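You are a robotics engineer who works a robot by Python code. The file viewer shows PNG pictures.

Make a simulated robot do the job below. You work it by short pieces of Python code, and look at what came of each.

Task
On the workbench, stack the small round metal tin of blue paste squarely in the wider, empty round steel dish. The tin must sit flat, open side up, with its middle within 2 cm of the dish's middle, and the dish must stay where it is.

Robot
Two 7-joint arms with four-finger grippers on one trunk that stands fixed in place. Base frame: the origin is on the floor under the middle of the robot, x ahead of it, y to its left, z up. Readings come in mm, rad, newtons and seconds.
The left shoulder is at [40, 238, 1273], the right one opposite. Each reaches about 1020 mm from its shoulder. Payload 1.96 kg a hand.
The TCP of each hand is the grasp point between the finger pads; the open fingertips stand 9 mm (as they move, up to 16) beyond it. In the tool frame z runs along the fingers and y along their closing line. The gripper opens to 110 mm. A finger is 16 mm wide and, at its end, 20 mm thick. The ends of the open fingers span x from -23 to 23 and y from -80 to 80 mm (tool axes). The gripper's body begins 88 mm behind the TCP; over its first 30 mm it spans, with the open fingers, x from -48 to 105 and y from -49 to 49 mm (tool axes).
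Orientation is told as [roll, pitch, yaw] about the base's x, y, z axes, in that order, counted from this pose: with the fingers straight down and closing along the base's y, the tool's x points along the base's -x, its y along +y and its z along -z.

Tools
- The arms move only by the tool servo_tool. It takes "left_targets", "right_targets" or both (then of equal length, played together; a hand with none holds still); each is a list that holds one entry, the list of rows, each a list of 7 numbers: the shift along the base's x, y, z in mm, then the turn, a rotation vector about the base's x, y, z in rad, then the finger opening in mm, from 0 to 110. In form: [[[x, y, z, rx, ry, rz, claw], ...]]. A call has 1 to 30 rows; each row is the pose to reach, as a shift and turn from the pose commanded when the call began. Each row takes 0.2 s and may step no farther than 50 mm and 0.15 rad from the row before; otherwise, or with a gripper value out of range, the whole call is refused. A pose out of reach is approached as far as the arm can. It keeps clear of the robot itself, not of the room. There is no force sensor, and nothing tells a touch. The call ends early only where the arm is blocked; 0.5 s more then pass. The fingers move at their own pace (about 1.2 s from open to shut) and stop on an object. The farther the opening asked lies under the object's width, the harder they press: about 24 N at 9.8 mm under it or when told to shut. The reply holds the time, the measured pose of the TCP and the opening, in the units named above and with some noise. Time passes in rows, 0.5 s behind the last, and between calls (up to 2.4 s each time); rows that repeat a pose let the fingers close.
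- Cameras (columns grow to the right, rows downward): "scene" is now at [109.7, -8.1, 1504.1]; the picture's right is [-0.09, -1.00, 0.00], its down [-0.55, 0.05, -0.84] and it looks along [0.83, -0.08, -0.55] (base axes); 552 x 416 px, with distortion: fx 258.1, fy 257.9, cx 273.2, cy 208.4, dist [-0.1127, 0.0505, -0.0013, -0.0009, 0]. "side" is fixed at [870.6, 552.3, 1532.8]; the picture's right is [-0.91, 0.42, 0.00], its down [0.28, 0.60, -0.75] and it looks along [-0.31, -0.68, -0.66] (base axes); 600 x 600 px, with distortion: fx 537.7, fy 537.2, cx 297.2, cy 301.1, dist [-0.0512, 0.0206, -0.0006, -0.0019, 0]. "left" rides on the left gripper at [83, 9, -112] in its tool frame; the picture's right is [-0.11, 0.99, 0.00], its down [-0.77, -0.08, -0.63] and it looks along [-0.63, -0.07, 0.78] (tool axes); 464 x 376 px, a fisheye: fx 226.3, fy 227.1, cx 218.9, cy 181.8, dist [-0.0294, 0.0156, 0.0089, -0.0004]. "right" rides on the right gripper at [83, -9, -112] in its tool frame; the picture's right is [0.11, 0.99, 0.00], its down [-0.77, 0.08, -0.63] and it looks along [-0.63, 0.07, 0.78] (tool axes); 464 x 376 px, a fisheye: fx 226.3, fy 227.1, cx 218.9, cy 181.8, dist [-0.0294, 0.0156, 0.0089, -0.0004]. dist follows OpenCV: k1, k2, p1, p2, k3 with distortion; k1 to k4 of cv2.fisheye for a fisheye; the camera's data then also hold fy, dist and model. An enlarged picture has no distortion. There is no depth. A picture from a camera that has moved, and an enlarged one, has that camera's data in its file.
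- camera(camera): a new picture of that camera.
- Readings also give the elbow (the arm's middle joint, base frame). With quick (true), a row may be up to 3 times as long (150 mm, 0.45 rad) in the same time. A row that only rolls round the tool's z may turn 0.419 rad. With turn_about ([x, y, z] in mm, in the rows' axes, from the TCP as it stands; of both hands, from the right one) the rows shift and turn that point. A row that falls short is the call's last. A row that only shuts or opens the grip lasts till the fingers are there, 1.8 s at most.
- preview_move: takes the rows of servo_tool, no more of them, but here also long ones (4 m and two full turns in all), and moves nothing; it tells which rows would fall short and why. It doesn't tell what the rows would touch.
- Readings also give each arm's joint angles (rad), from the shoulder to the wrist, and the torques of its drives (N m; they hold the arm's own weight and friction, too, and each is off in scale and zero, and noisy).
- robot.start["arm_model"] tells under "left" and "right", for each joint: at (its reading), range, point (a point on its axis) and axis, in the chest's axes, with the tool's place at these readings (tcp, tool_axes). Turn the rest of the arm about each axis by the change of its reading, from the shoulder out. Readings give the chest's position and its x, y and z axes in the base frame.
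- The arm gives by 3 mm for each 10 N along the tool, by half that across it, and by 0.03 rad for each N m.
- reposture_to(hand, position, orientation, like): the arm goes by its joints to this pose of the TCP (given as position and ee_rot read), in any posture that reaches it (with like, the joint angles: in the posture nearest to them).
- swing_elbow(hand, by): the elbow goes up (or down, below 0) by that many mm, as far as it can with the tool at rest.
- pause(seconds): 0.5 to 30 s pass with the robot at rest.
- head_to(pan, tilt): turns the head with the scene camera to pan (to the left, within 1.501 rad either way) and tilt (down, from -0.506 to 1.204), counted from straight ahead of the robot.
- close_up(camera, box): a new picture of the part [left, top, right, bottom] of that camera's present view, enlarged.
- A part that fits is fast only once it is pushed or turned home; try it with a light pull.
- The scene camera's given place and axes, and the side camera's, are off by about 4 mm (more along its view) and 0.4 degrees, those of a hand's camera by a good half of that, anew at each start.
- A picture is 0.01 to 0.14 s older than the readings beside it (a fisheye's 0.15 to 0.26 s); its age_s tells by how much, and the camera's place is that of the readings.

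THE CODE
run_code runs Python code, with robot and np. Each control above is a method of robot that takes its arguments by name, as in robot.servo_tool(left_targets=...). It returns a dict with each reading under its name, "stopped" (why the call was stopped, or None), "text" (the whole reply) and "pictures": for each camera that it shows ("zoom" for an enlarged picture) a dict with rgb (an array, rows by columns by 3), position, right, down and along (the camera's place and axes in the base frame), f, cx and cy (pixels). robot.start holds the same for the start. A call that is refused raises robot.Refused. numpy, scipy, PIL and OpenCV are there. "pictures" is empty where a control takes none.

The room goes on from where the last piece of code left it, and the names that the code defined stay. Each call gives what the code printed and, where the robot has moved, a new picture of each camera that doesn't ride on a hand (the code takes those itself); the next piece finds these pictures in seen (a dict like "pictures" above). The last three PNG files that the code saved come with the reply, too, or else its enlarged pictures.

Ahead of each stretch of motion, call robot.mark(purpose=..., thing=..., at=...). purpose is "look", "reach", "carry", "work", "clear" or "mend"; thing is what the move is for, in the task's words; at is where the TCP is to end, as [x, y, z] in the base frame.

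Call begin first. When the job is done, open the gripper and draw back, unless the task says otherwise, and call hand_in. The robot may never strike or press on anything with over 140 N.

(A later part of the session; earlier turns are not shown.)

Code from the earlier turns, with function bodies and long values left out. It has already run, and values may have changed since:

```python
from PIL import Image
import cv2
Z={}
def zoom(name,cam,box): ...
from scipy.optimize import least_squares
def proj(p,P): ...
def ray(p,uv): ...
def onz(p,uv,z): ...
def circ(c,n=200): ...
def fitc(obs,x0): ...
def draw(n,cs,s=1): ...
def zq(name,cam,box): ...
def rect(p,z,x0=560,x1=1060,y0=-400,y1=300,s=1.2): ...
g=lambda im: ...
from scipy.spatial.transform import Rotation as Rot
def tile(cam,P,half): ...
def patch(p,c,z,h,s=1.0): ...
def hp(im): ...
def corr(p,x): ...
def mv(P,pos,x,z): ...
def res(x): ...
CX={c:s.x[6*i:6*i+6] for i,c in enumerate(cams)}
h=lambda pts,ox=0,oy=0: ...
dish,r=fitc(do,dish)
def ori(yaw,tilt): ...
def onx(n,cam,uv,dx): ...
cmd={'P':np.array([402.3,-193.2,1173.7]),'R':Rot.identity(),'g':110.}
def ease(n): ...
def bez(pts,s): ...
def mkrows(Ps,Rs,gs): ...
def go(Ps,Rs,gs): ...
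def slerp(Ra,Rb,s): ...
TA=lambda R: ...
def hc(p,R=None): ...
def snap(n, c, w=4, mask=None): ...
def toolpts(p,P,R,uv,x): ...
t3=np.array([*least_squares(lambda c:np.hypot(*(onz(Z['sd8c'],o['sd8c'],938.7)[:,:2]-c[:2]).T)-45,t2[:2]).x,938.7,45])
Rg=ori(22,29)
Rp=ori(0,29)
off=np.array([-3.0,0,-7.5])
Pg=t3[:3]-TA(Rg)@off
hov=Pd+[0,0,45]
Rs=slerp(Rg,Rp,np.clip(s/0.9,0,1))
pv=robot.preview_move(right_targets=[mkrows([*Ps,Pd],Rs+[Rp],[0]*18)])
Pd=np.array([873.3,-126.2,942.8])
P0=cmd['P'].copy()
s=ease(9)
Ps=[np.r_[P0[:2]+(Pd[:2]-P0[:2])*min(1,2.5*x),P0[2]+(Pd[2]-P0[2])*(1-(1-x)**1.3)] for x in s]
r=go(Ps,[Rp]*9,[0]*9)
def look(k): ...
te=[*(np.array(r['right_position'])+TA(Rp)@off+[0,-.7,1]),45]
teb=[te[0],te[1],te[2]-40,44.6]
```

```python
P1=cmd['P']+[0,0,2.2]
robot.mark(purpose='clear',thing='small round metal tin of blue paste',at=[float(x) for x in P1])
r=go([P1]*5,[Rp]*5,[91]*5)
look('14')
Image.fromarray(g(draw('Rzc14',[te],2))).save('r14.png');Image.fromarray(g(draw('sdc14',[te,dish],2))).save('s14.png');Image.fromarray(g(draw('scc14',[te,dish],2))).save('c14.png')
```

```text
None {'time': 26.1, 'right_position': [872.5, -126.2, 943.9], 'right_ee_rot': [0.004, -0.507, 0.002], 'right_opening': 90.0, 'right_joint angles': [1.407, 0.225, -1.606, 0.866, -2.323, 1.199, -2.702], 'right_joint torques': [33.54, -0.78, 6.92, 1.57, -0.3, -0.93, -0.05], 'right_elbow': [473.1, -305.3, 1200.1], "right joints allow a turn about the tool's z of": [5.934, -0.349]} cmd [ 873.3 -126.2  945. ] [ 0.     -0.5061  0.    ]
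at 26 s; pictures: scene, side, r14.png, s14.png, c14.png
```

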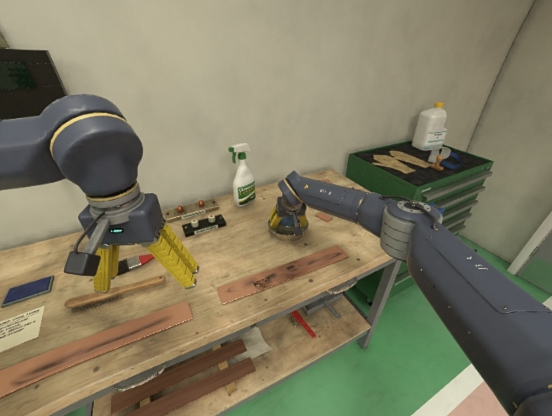

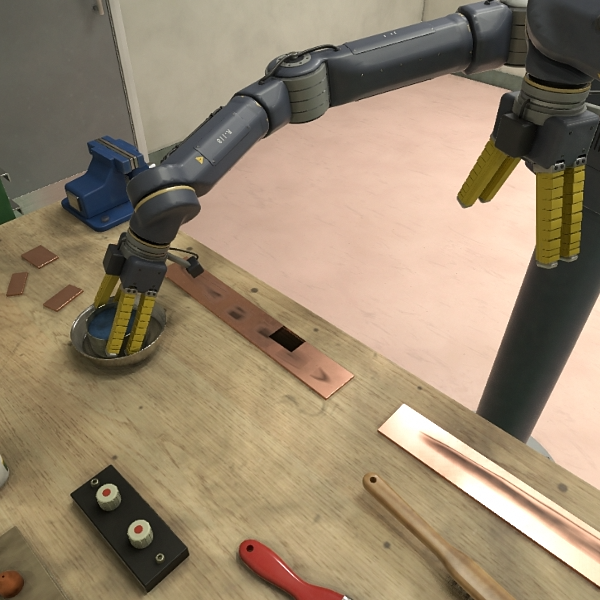

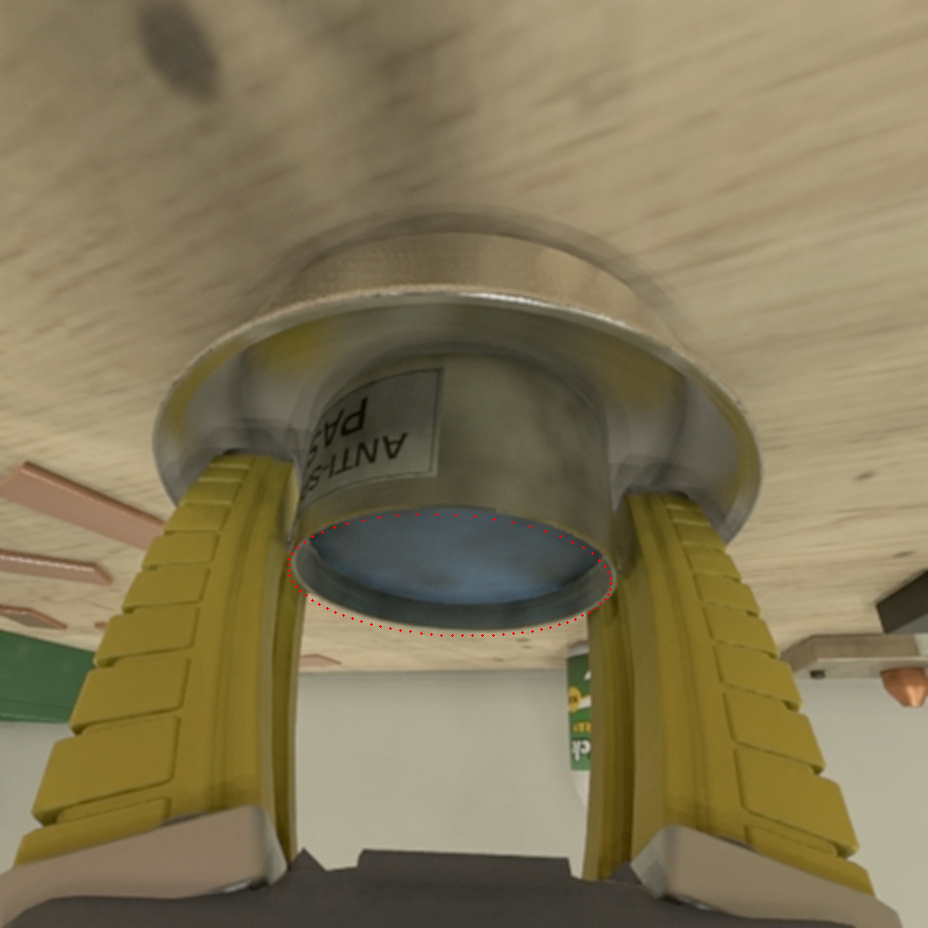

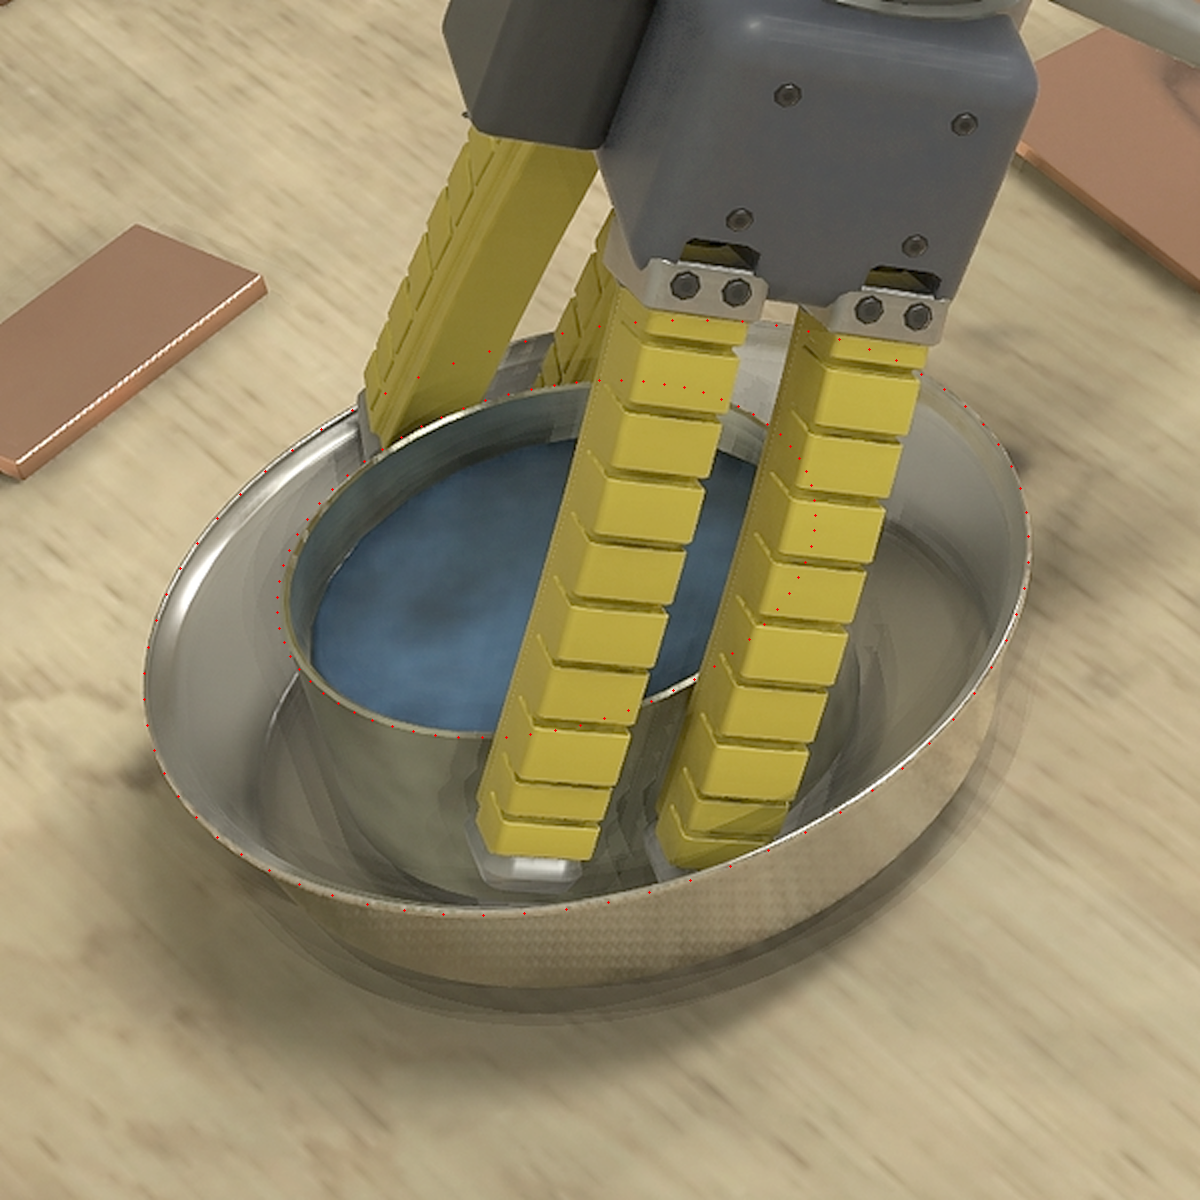

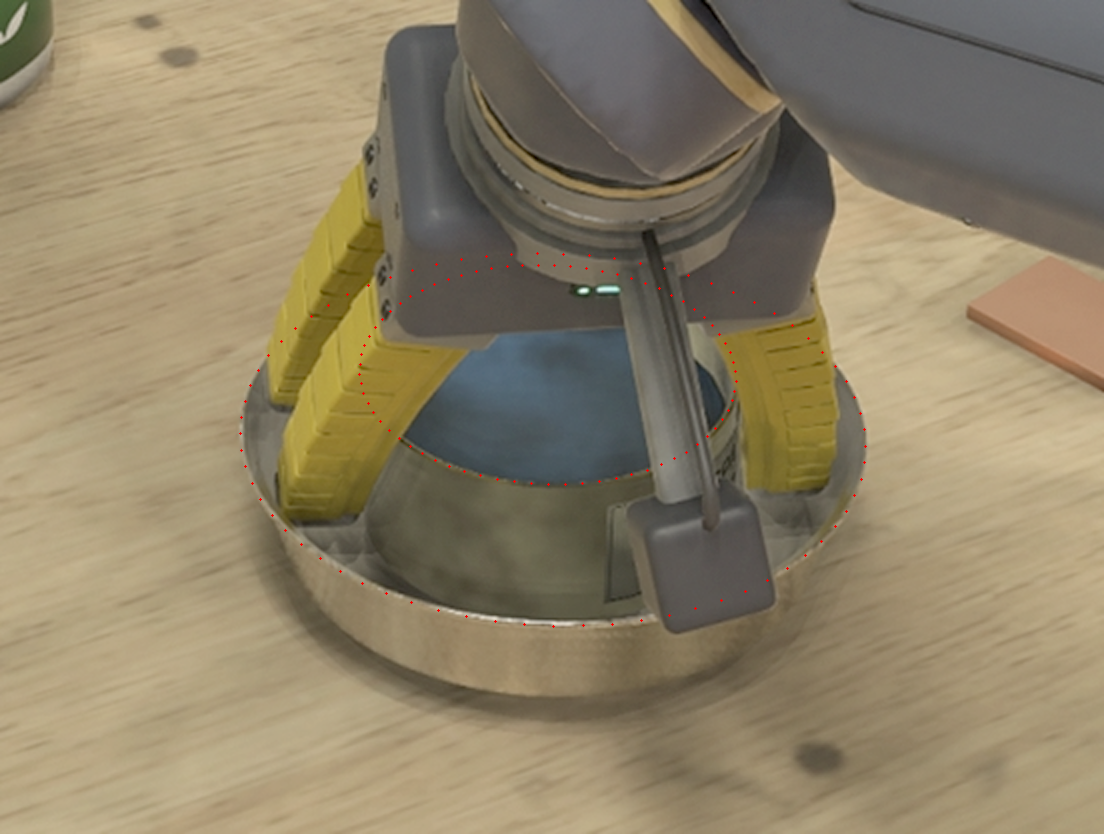

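```python
P0=cmd['P'].copy()
D=np.array([[0,0,2],[0,0,5],[0,0,9],[0,0,15],[-1,0,24],[-4,0,37],[-11,-1,54],[-23,-3,73],[-40,-6,91],[-60,-9,106],[-78,-12,117],[-91,-14,123],[-97,-15,126]],float)
gs=[91,94,94,99,105]+[110]*8
Ps=P0+D
pv=robot.preview_move(right_targets=[mkrows(Ps,[Rp]*13,gs)]);print(pv['text'])
if 'every row' in pv['text']:
    robot.mark(purpose='clear',thing='small round metal tin of blue paste',at=[float(x) for x in Ps[-1]])
    r=go(Ps,[Rp]*13,gs)
    zq('sd15','side',[60,270,180,390]);Z['sd15c']=corr(Z['sd15'],CX['side'])
    p=hc(robot.camera(camera='right')['pictures']['right']);u=proj(p,dish[:3])[0]
    zq('R15','right',[int(u[0]-75),int(u[1]-75),int(u[0]+75),int(u[1]+75)]);Z['R15c']=hc(Z['R15'])
    Image.fromarray(draw('sd15c',[te,dish],2)).save('s15.png');Image.fromarray(draw('R15c',[te,dish],2)).save('r15.png')
```

```text
every row is in reach
None {'time': 29.2, 'right_position': [776.3, -141.5, 1068.7], 'right_ee_rot': [0.004, -0.507, 0.001], 'right_opening': 103.7, 'right_joint angles': [1.613, 0.471, -1.656, 1.459, -2.389, 1.47, -2.496], 'right_joint torques': [34.58, -0.57, 12.7, -0.64, -0.82, -0.91, -0.06], 'right_elbow': [451.9, -409.9, 1289.7], "right joints allow a turn about the tool's z of": [5.76, -0.698]} cmd [ 776.3 -141.2 1071. ] [ 0.     -0.5061  0.    ]
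at 29 s; pictures: scene, side, s15.png, r15.png
```

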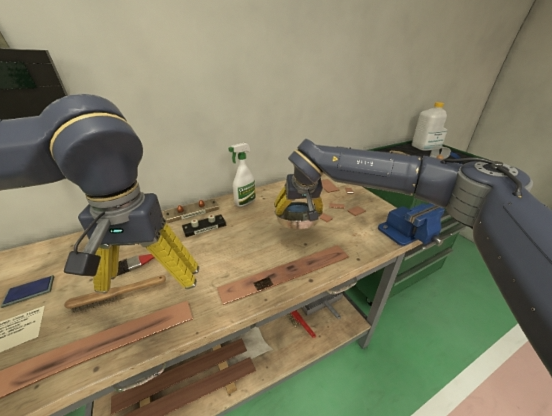

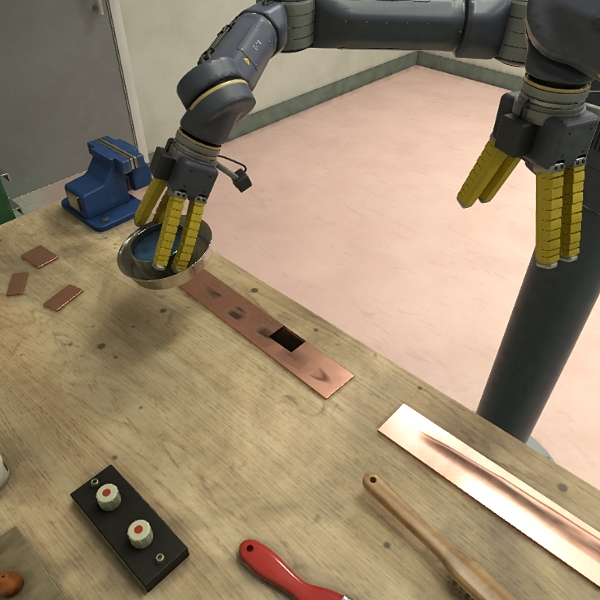

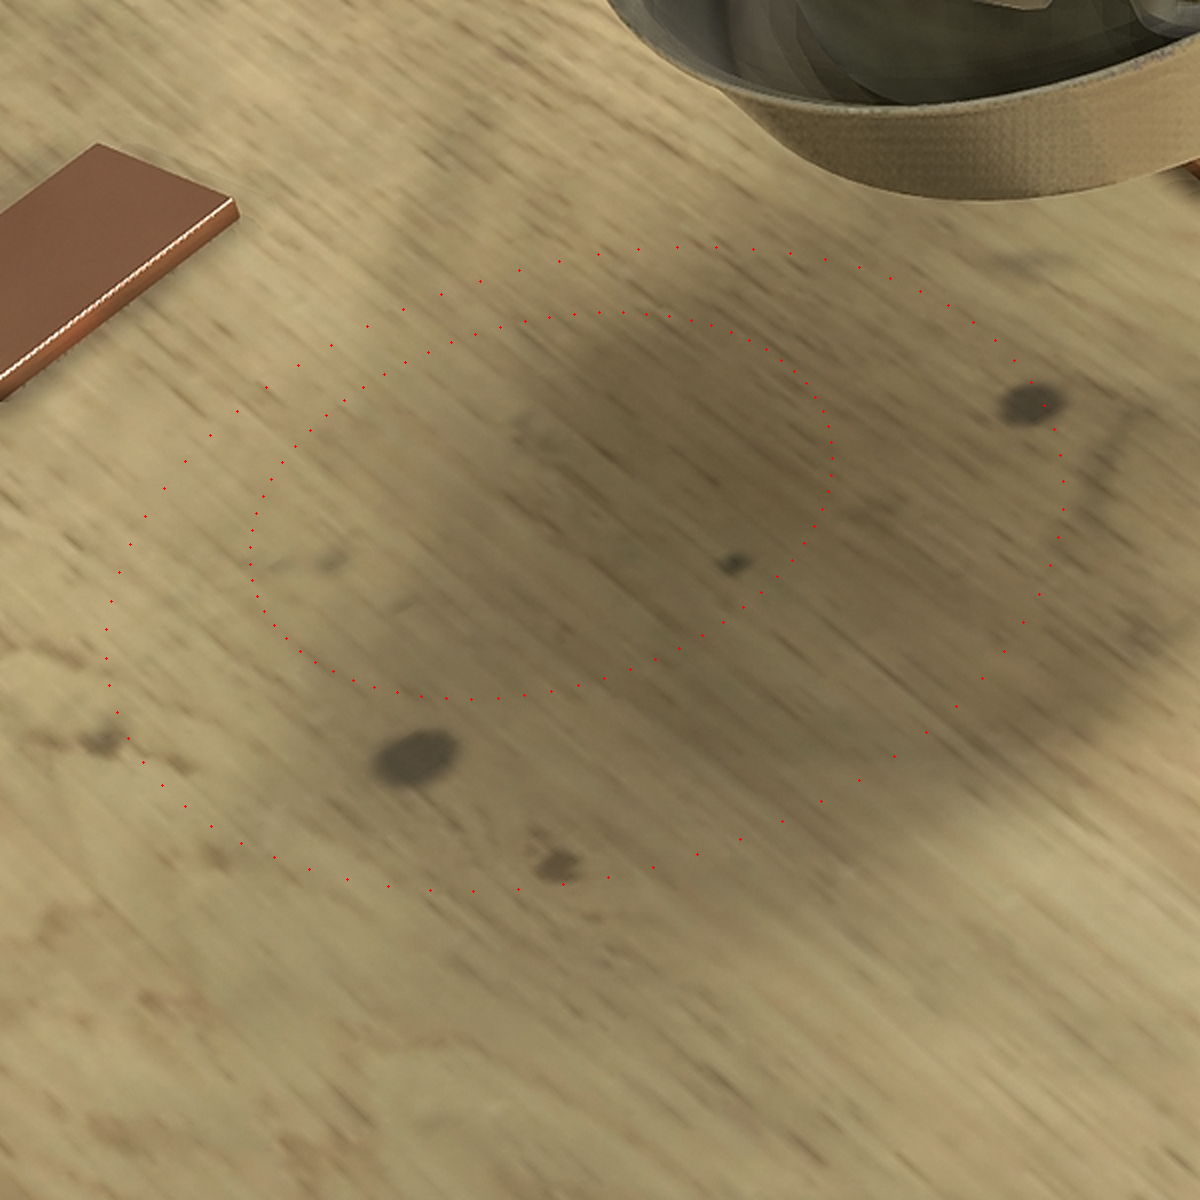

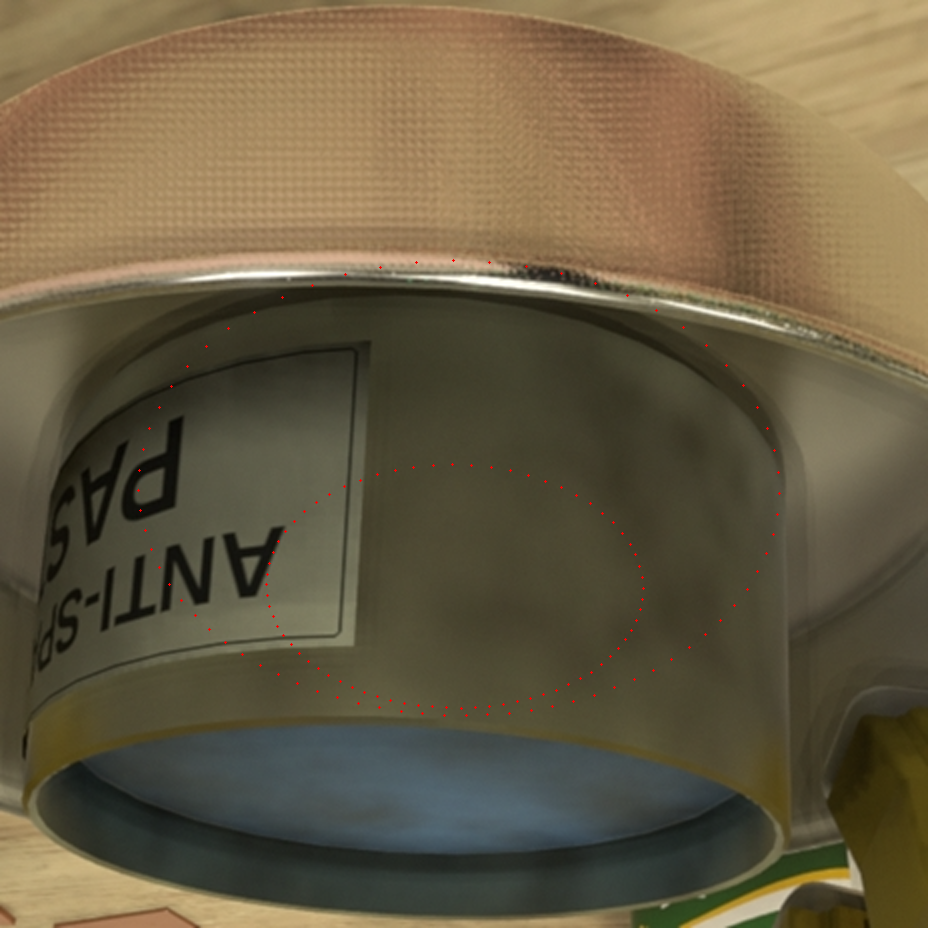

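```python
r15=r
zq('sd16','side',[105,185,225,305]);Z['sd16c']=corr(Z['sd16'],CX['side'])
zq('sc16','scene',[268,183,332,237]);Z['sc16c']=corr(Z['sc16'],CX['scene'])
zq('R16','right',[70,20,370,280]);Z['R16c']=hc(Z['R16'])
dd=np.array(r['right_position'])-[872.5,-126.2,943.9]
de=[*(dish[:3]+dd-[0,0,3]),dish[3]];te2=[*(np.array(te[:3])+dd-[0,0,3]),45]
Image.fromarray(g(draw('sd16c',[de,te2],2))).save('s16.png');Image.fromarray(g(draw('sc16c',[de,te2],2))).save('c16.png');Image.fromarray(g(draw('R16c',[de,te2],2))).save('r16.png')
print(de,te2)
```

```text
[np.float64(771.3435690373778), np.float64(-143.45227084905804), np.float64(1062.2083535128074), np.float64(74.93207860472593)] [np.float64(776.1877869695705), np.float64(-142.7), np.float64(1075.7140766642847), 45]
at 32 s; pictures: s16.png, c16.png, r16.png
```

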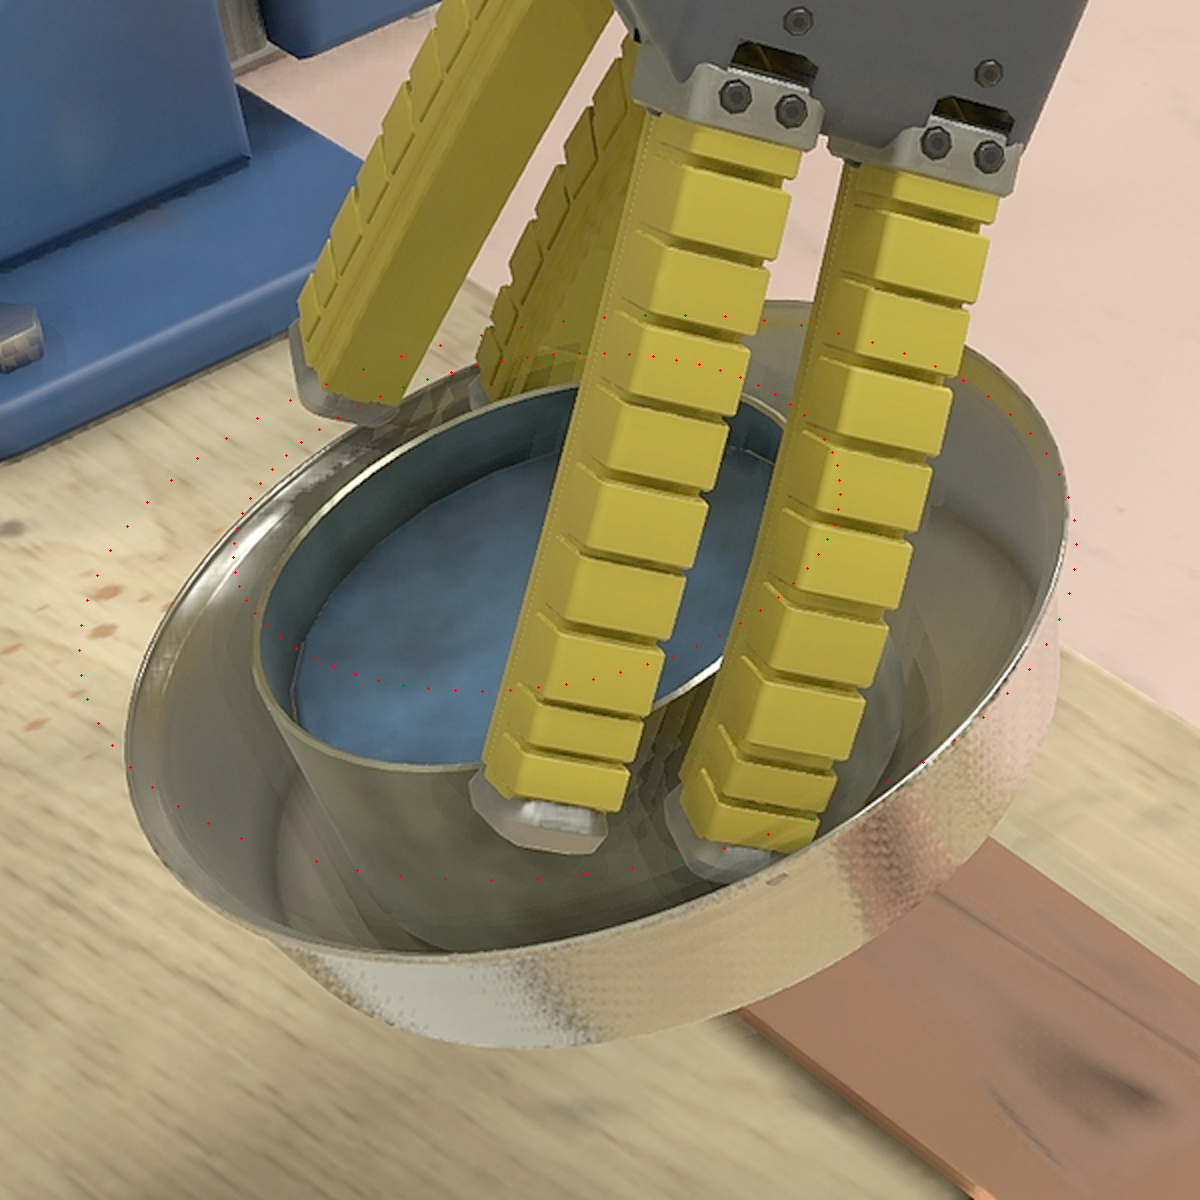

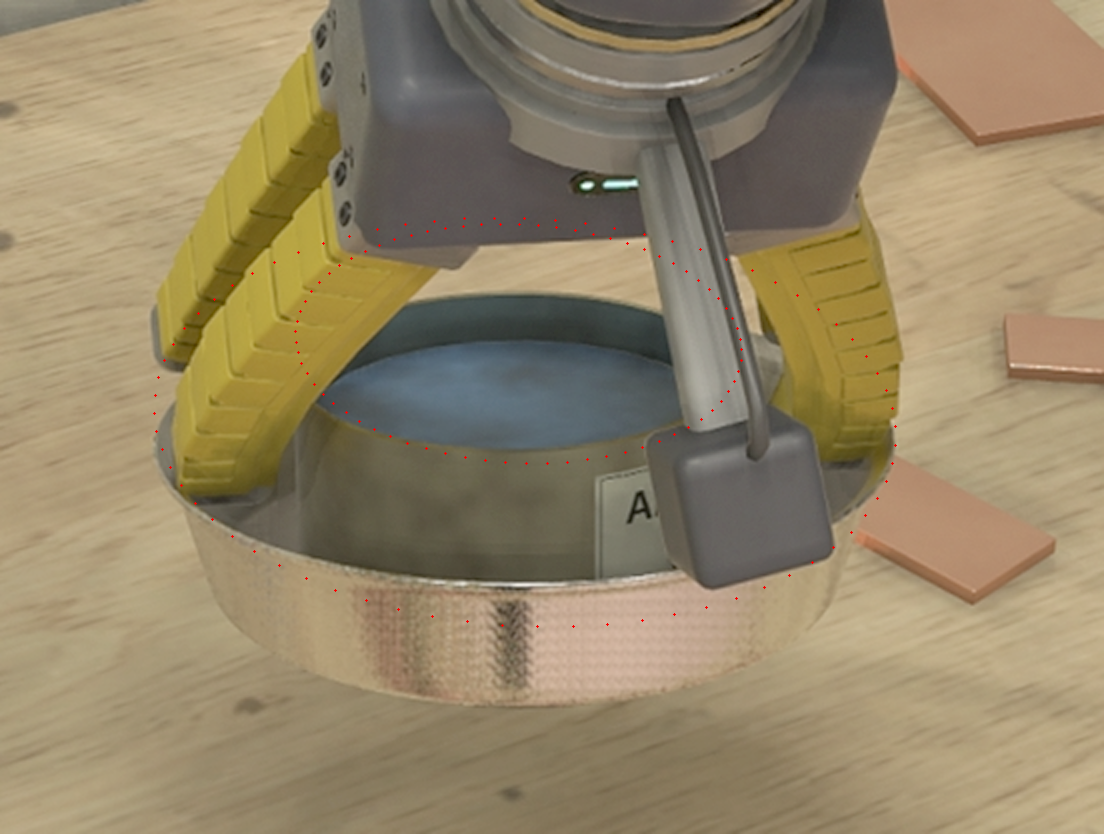

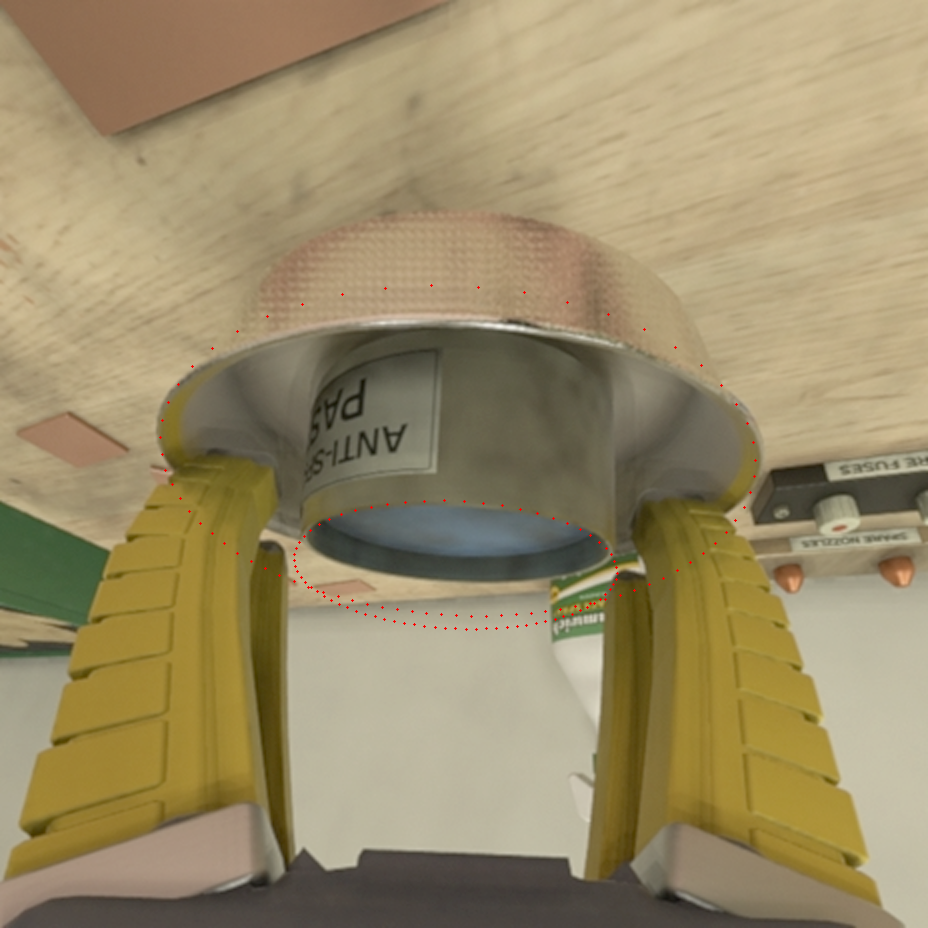

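```python
def fit3(obs,x0,rad):
    def res(c):
        n=Rot.from_rotvec([c[3],c[4],0]).apply([0,0,1]);o=[]
        for k,uv in obs.items():
            p=Z[k];d=ray(p,uv);t=((c[:3]-p['position'])@n)/(d@n)
            o+=list(np.linalg.norm(p['position']+t[:,None]*d-c[:3],axis=1)-rad)
        return np.array(o)
    s=least_squares(res,x0,loss='soft_l1');return s.x,s.fun.round(1)
dfit,e=fit3({'sd16c':h([(125,760),(135,680),(200,572),(300,478),(780,298),(1000,372),(1067,510),(1040,630),(950,745),(850,820),(700,897),(500,950),(400,955),(250,925),(160,850)]),
 'sc16c':h([(156,445),(200,513),(300,556),(400,577),(520,587),(650,580),(893,450),(860,503)])},[*de[:3],0,.2],75)
print(dfit,e)
tfit,e=fit3({'sd16c':h([(253,660),(290,545),(400,446),(500,398),(440,772),(330,750),(690,690)]),'sc16c':h([(520,293),(400,303),(650,312),(520,452),(400,438),(640,442)])},[*te2[:3],0,.2],45)
print(tfit,e)
Rd=Rot.from_rotvec([dfit[3],dfit[4],0]);print('tin in dish',Rd.inv().apply(tfit[:3]-dfit[:3]))
P15=np.array(r15['right_position']);piv=P15+TA(Rp)@[17,0,9]
lev=piv+Rd.inv().apply(dfit[:3]-piv);Pfin=P15+dish[:3]-lev;print('TCP for level dish at home',Pfin)
low=(dfit[:3]+Rd.apply([64,0,-41.4]))[2]-(lev[2]-41.4);print('far edge lower by',low)
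hov=np.array([880.5,-126.5,max(980,Pfin[2]-low+12)])
s=ease(13);Ps=bez([cmd['P'],[hov[0]-25,hov[1]-3,hov[2]+55],hov],s)
pv=robot.preview_move(right_targets=[mkrows(Ps,[Rp]*13,[110]*13)]);print(pv['text'],hov)
if 'every row' in pv['text'] and hov[2]<1000:
    robot.mark(purpose='mend',thing='round steel dish',at=[float(x) for x in hov])
    r=go(Ps,[Rp]*13,[110]*13)
    zq('sd17','side',[50,255,180,385]);Z['sd17c']=corr(Z['sd17'],CX['side'])
    zq('sc17','scene',[256,190,320,244]);Z['sc17c']=corr(Z['sc17'],CX['scene'])
    dd=np.array(r['right_position'])-P15
    def draw3(n,cs,s=2):
        im=cv2.resize(Z[n]['rgb'],None,fx=s,fy=s,interpolation=cv2.INTER_CUBIC).copy()
        for c,rad,col in cs:
            W=Rot.from_rotvec([c[3],c[4],0]).apply(circ([0,0,0,rad],72))+c[:3]
            for u in proj(Z[n],W): cv2.circle(im,(int(round((u[0]+.5)*s-.5)),int(round((u[1]+.5)*s-.5))),2,col,-1)
        return im
    cs_=[(np.r_[dfit[:3]+dd,dfit[3:]],75,(255,0,0)),(np.r_[tfit[:3]+dd,tfit[3:]],45,(255,0,0))]
    Image.fromarray(g(draw3('sd17c',cs_))).save('s17.png');Image.fromarray(g(draw3('sc17c',cs_))).save('c17.png')
```

```text
[ 770.3204 -143.0464 1056.1534   -0.0063    0.2043] [ 0.3  0.7 -0.1 -1.1  1.2 -0.8 -0.3  1.   1.   0.2 -0.2 -0.1 -0.1  0.2 -0.4 -0.7 -0.1 -0.5 -0.5  0.1  0.5 -0.  -0.6]
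[ 777.9708 -142.6882 1067.1676   -0.0078    0.2083] [-0.1  0.2  0.6  0.8  0.9 -0.2  1.4 -0.1  0.7 -1.2 -0.2 -1.2  1.4]
tin in dish [ 5.2566  0.2842 12.3393]
TCP for level dish at home [ 874.3399 -126.5806  952.1207]
far edge lower by -12.956626506017528
every row is in reach [ 880.5 -126.5  980. ]
None {'time': 36.5, 'right_position': [882.1, -126.5, 978.3], 'right_ee_rot': [0.006, -0.507, 0.001], 'right_opening': 103.7, 'right_joint angles': [1.461, 0.22, -1.623, 0.846, -2.272, 1.227, -2.74], 'right_joint torques': [37.75, -0.48, 8.33, 0.46, -0.67, -0.97, 0.09], 'right_elbow': [477.9, -301.3, 1222.0], "right joints allow a turn about the tool's z of": [5.934, -0.349]} cmd [ 880.5 -126.5  980. ] [ 0.     -0.5061  0.    ]
at 37 s; pictures: scene, side, s17.png, c17.png
```

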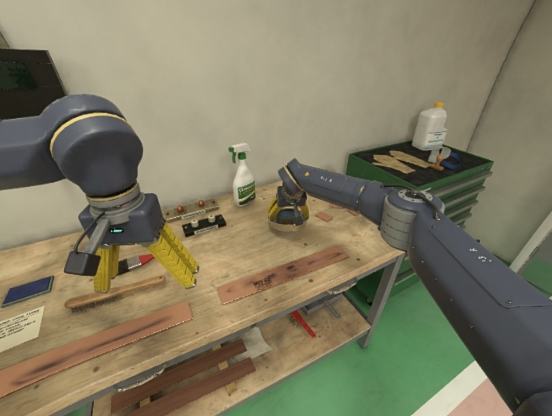

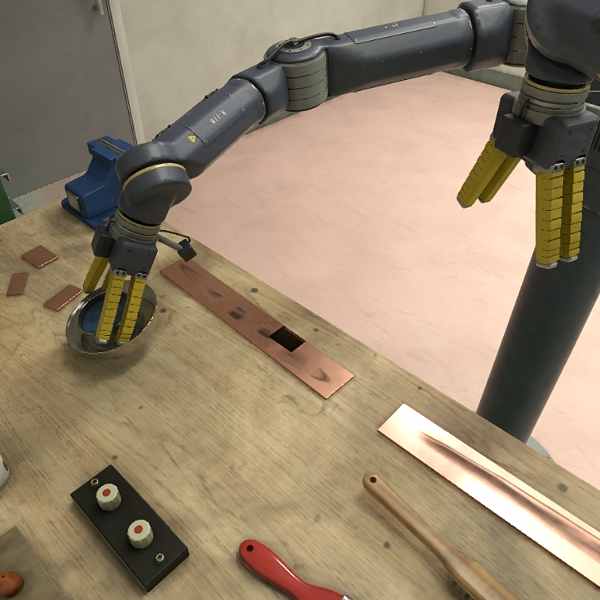

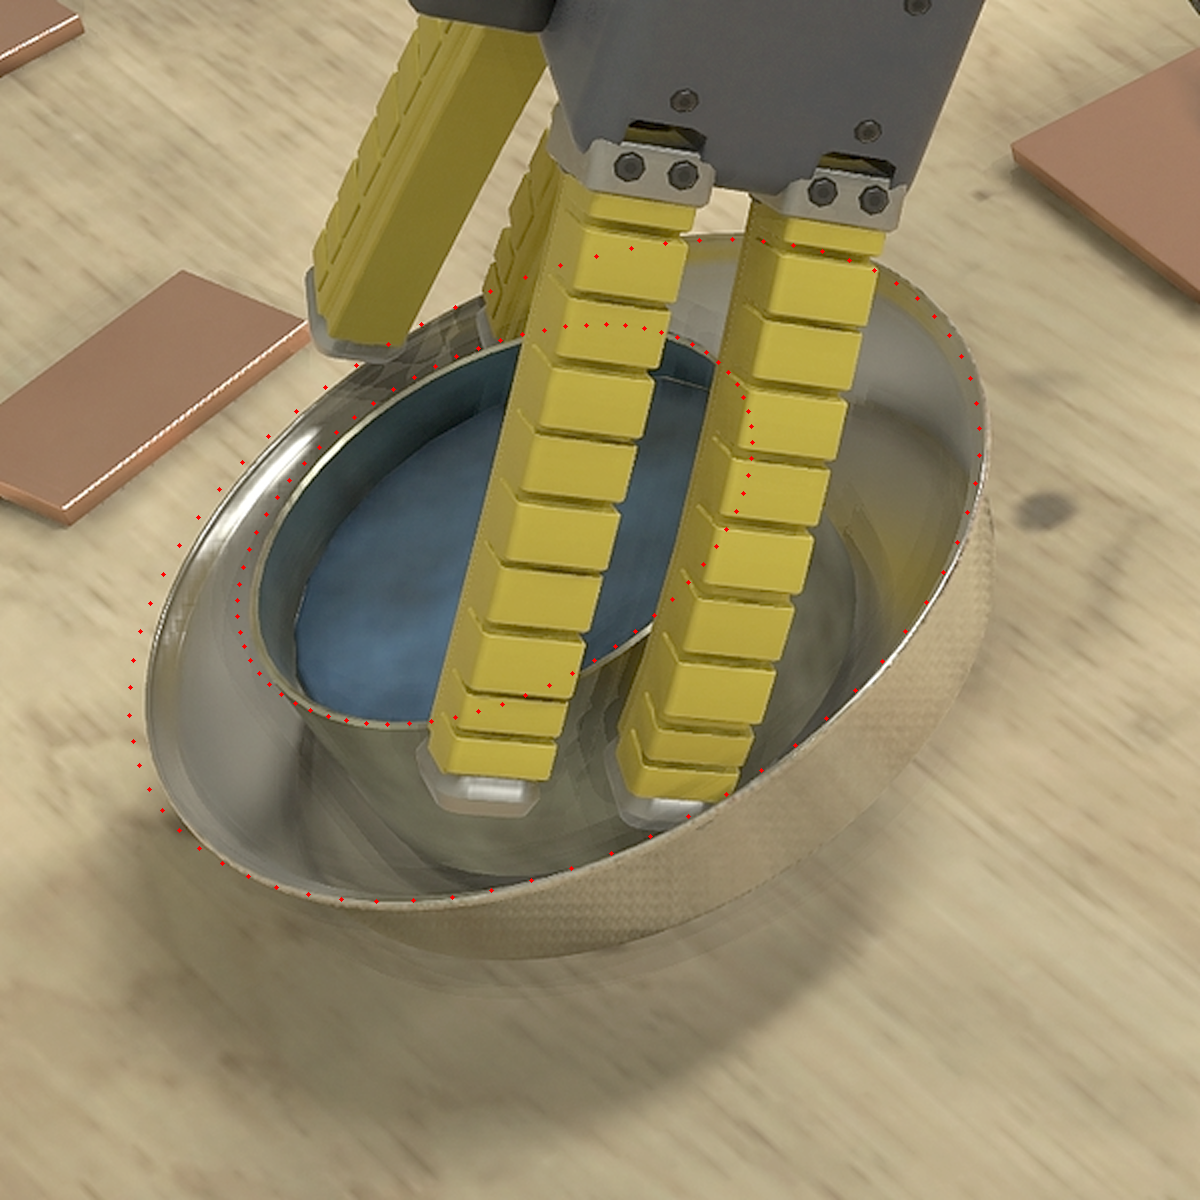

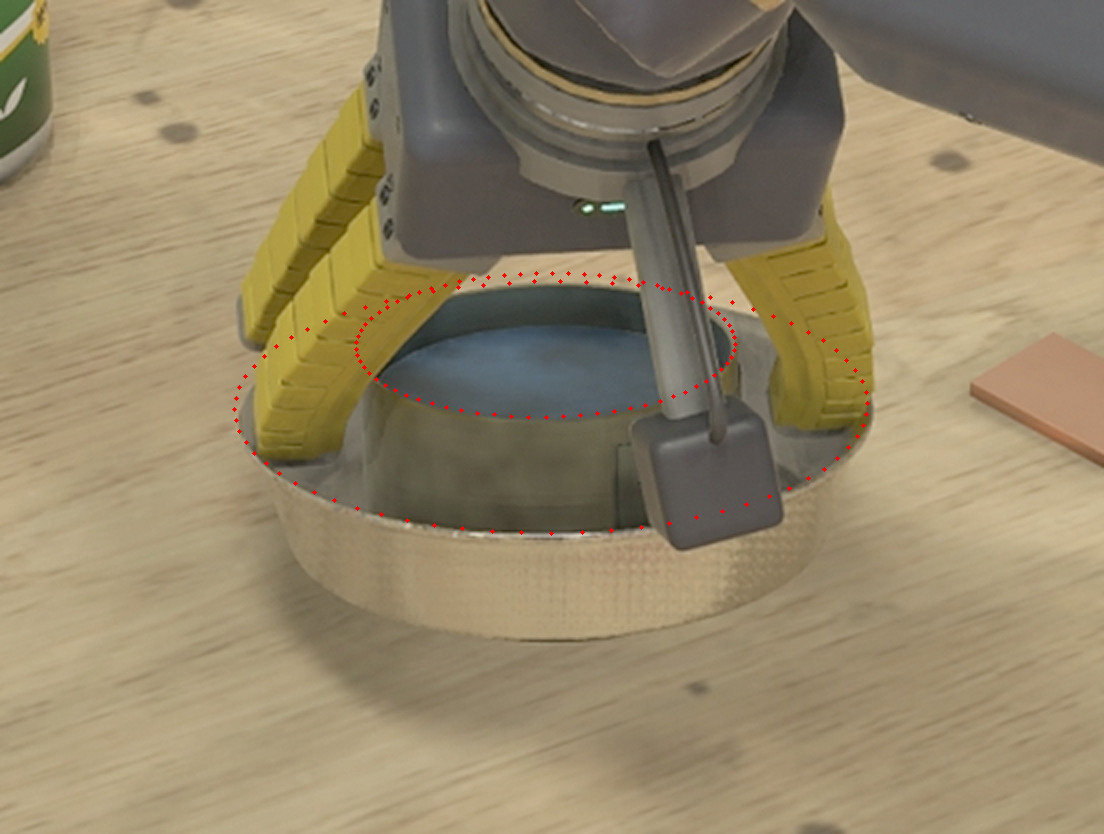

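```python
Ps=np.array([[880.7,-126.3,978],[881,-126.1,974],[881.3,-126,969.5],[881.3,-126,965.5],[880.5,-126,962],[879,-126,959],[877.5,-126,956.3],[876,-126,954],[875,-126,952.3],[874.6,-126,951.5]])
robot.mark(purpose='mend',thing='round steel dish',at=[float(x) for x in Ps[-1]])
r=go(Ps,[Rp]*10,[110]*10)
look('18')
cs_=[(np.r_[dish[:3],0,0],75,(255,0,0)),(np.r_[te[:3],0,0],45,(255,0,0))]
Image.fromarray(g(draw3('sdc18',cs_))).save('s18.png');Image.fromarray(g(draw3('scc18',cs_))).save('c18.png')
```

```text
None {'time': 39.1, 'right_position': [874.6, -125.5, 954.5], 'right_ee_rot': [0.005, -0.51, 0.002], 'right_opening': 102.9, 'right_joint angles': [1.415, 0.227, -1.597, 0.867, -2.323, 1.213, -2.712], 'right_joint torques': [32.33, -0.58, 7.08, 1.51, -0.6, -1.1, 0.05], 'right_elbow': [472.6, -305.1, 1203.1], "right joints allow a turn about the tool's z of": [5.934, -0.349]} cmd [ 874.6 -126.   951.5] [ 0.     -0.5061  0.    ]
at 39 s; pictures: scene, side, s18.png, c18.png
```

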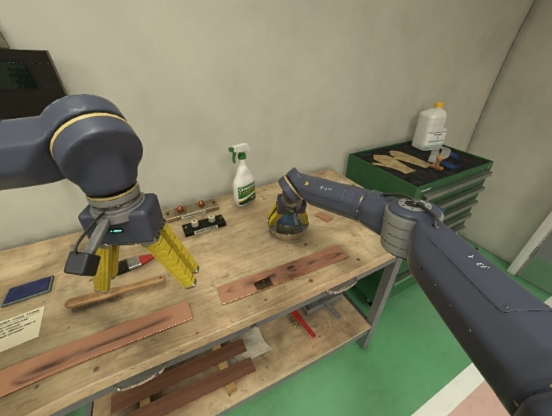

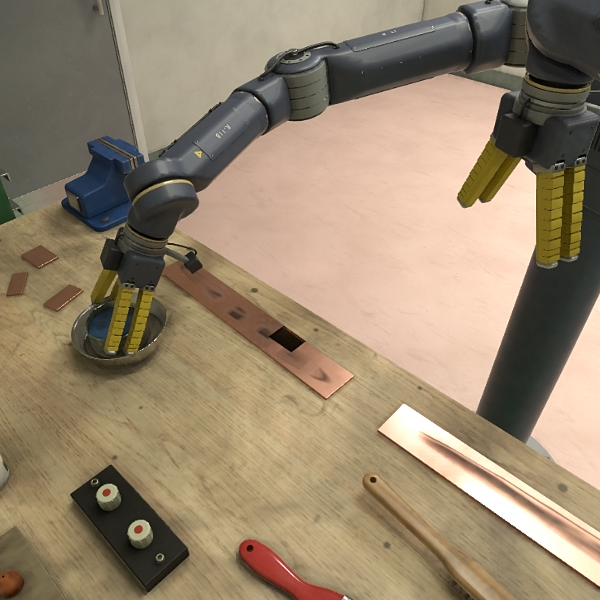

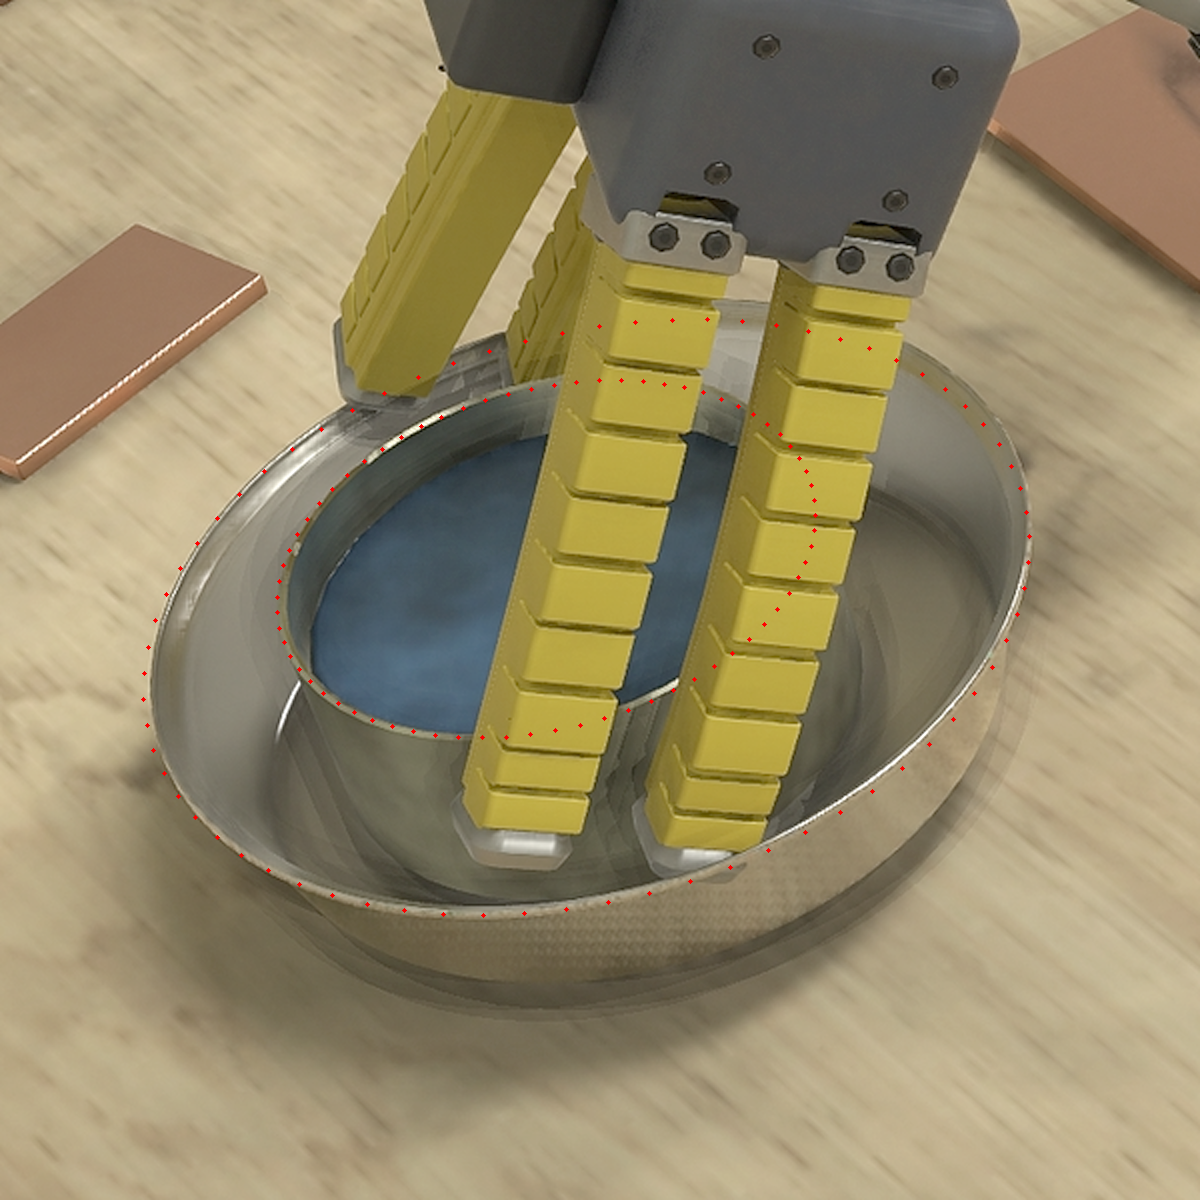

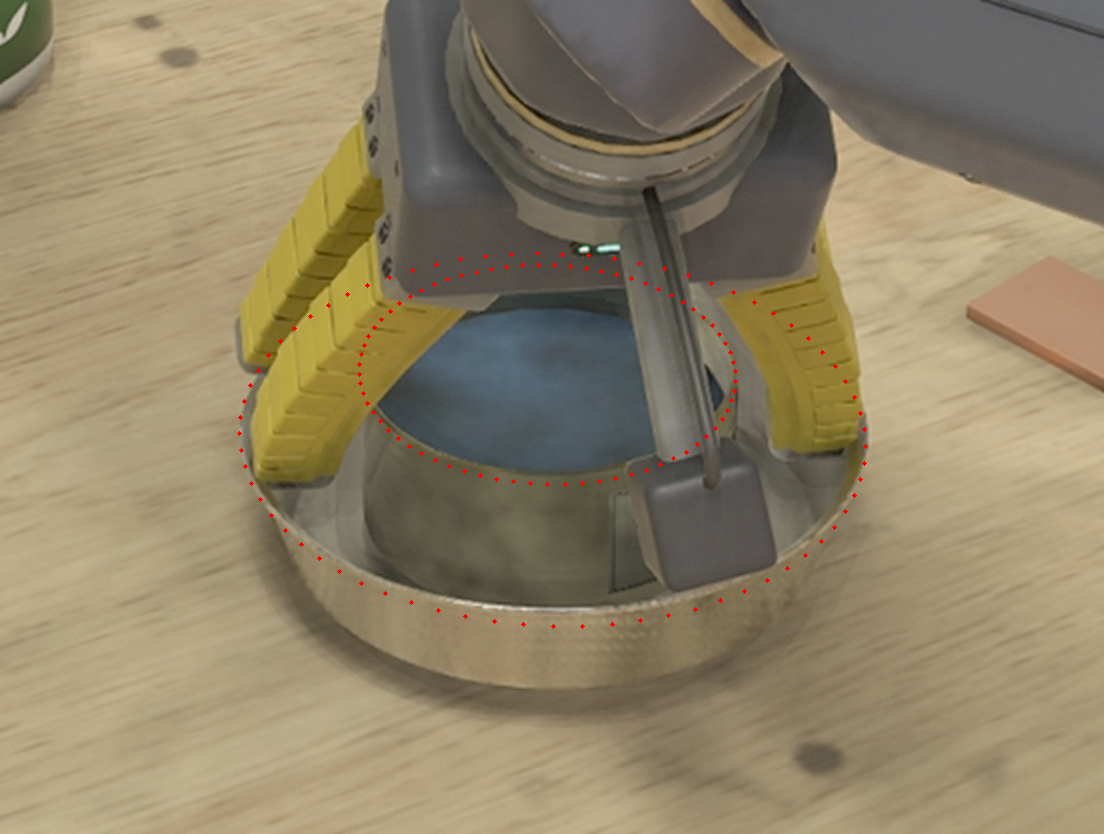

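```python
robot.mark(purpose='mend',thing='round steel dish',at=[float(x) for x in cmd['P']])
r=go([cmd['P'].copy()],[Rp],[90])
look('19')
Image.fromarray(g(draw3('sdc19',cs_))).save('s19.png');Image.fromarray(g(draw3('scc19',cs_))).save('c19.png');Image.fromarray(g(draw3('Rzc19',[]))).save('r19.png')
```

```text
None {'time': 40.6, 'right_position': [875.6, -125.4, 950.3], 'right_ee_rot': [0.002, -0.506, 0.001], 'right_opening': 91.1, 'right_joint angles': [1.414, 0.222, -1.6, 0.859, -2.323, 1.211, -2.712], 'right_joint torques': [33.42, 0.81, 7.46, 1.16, -0.33, -0.75, -0.03], 'right_elbow': [472.1, -304.7, 1205.6], "right joints allow a turn about the tool's z of": [5.934, -0.349]} cmd [ 874.6 -126.   951.5] [ 0.     -0.5061  0.    ]
at 41 s; pictures: scene, side, s19.png, c19.png, r19.png
```

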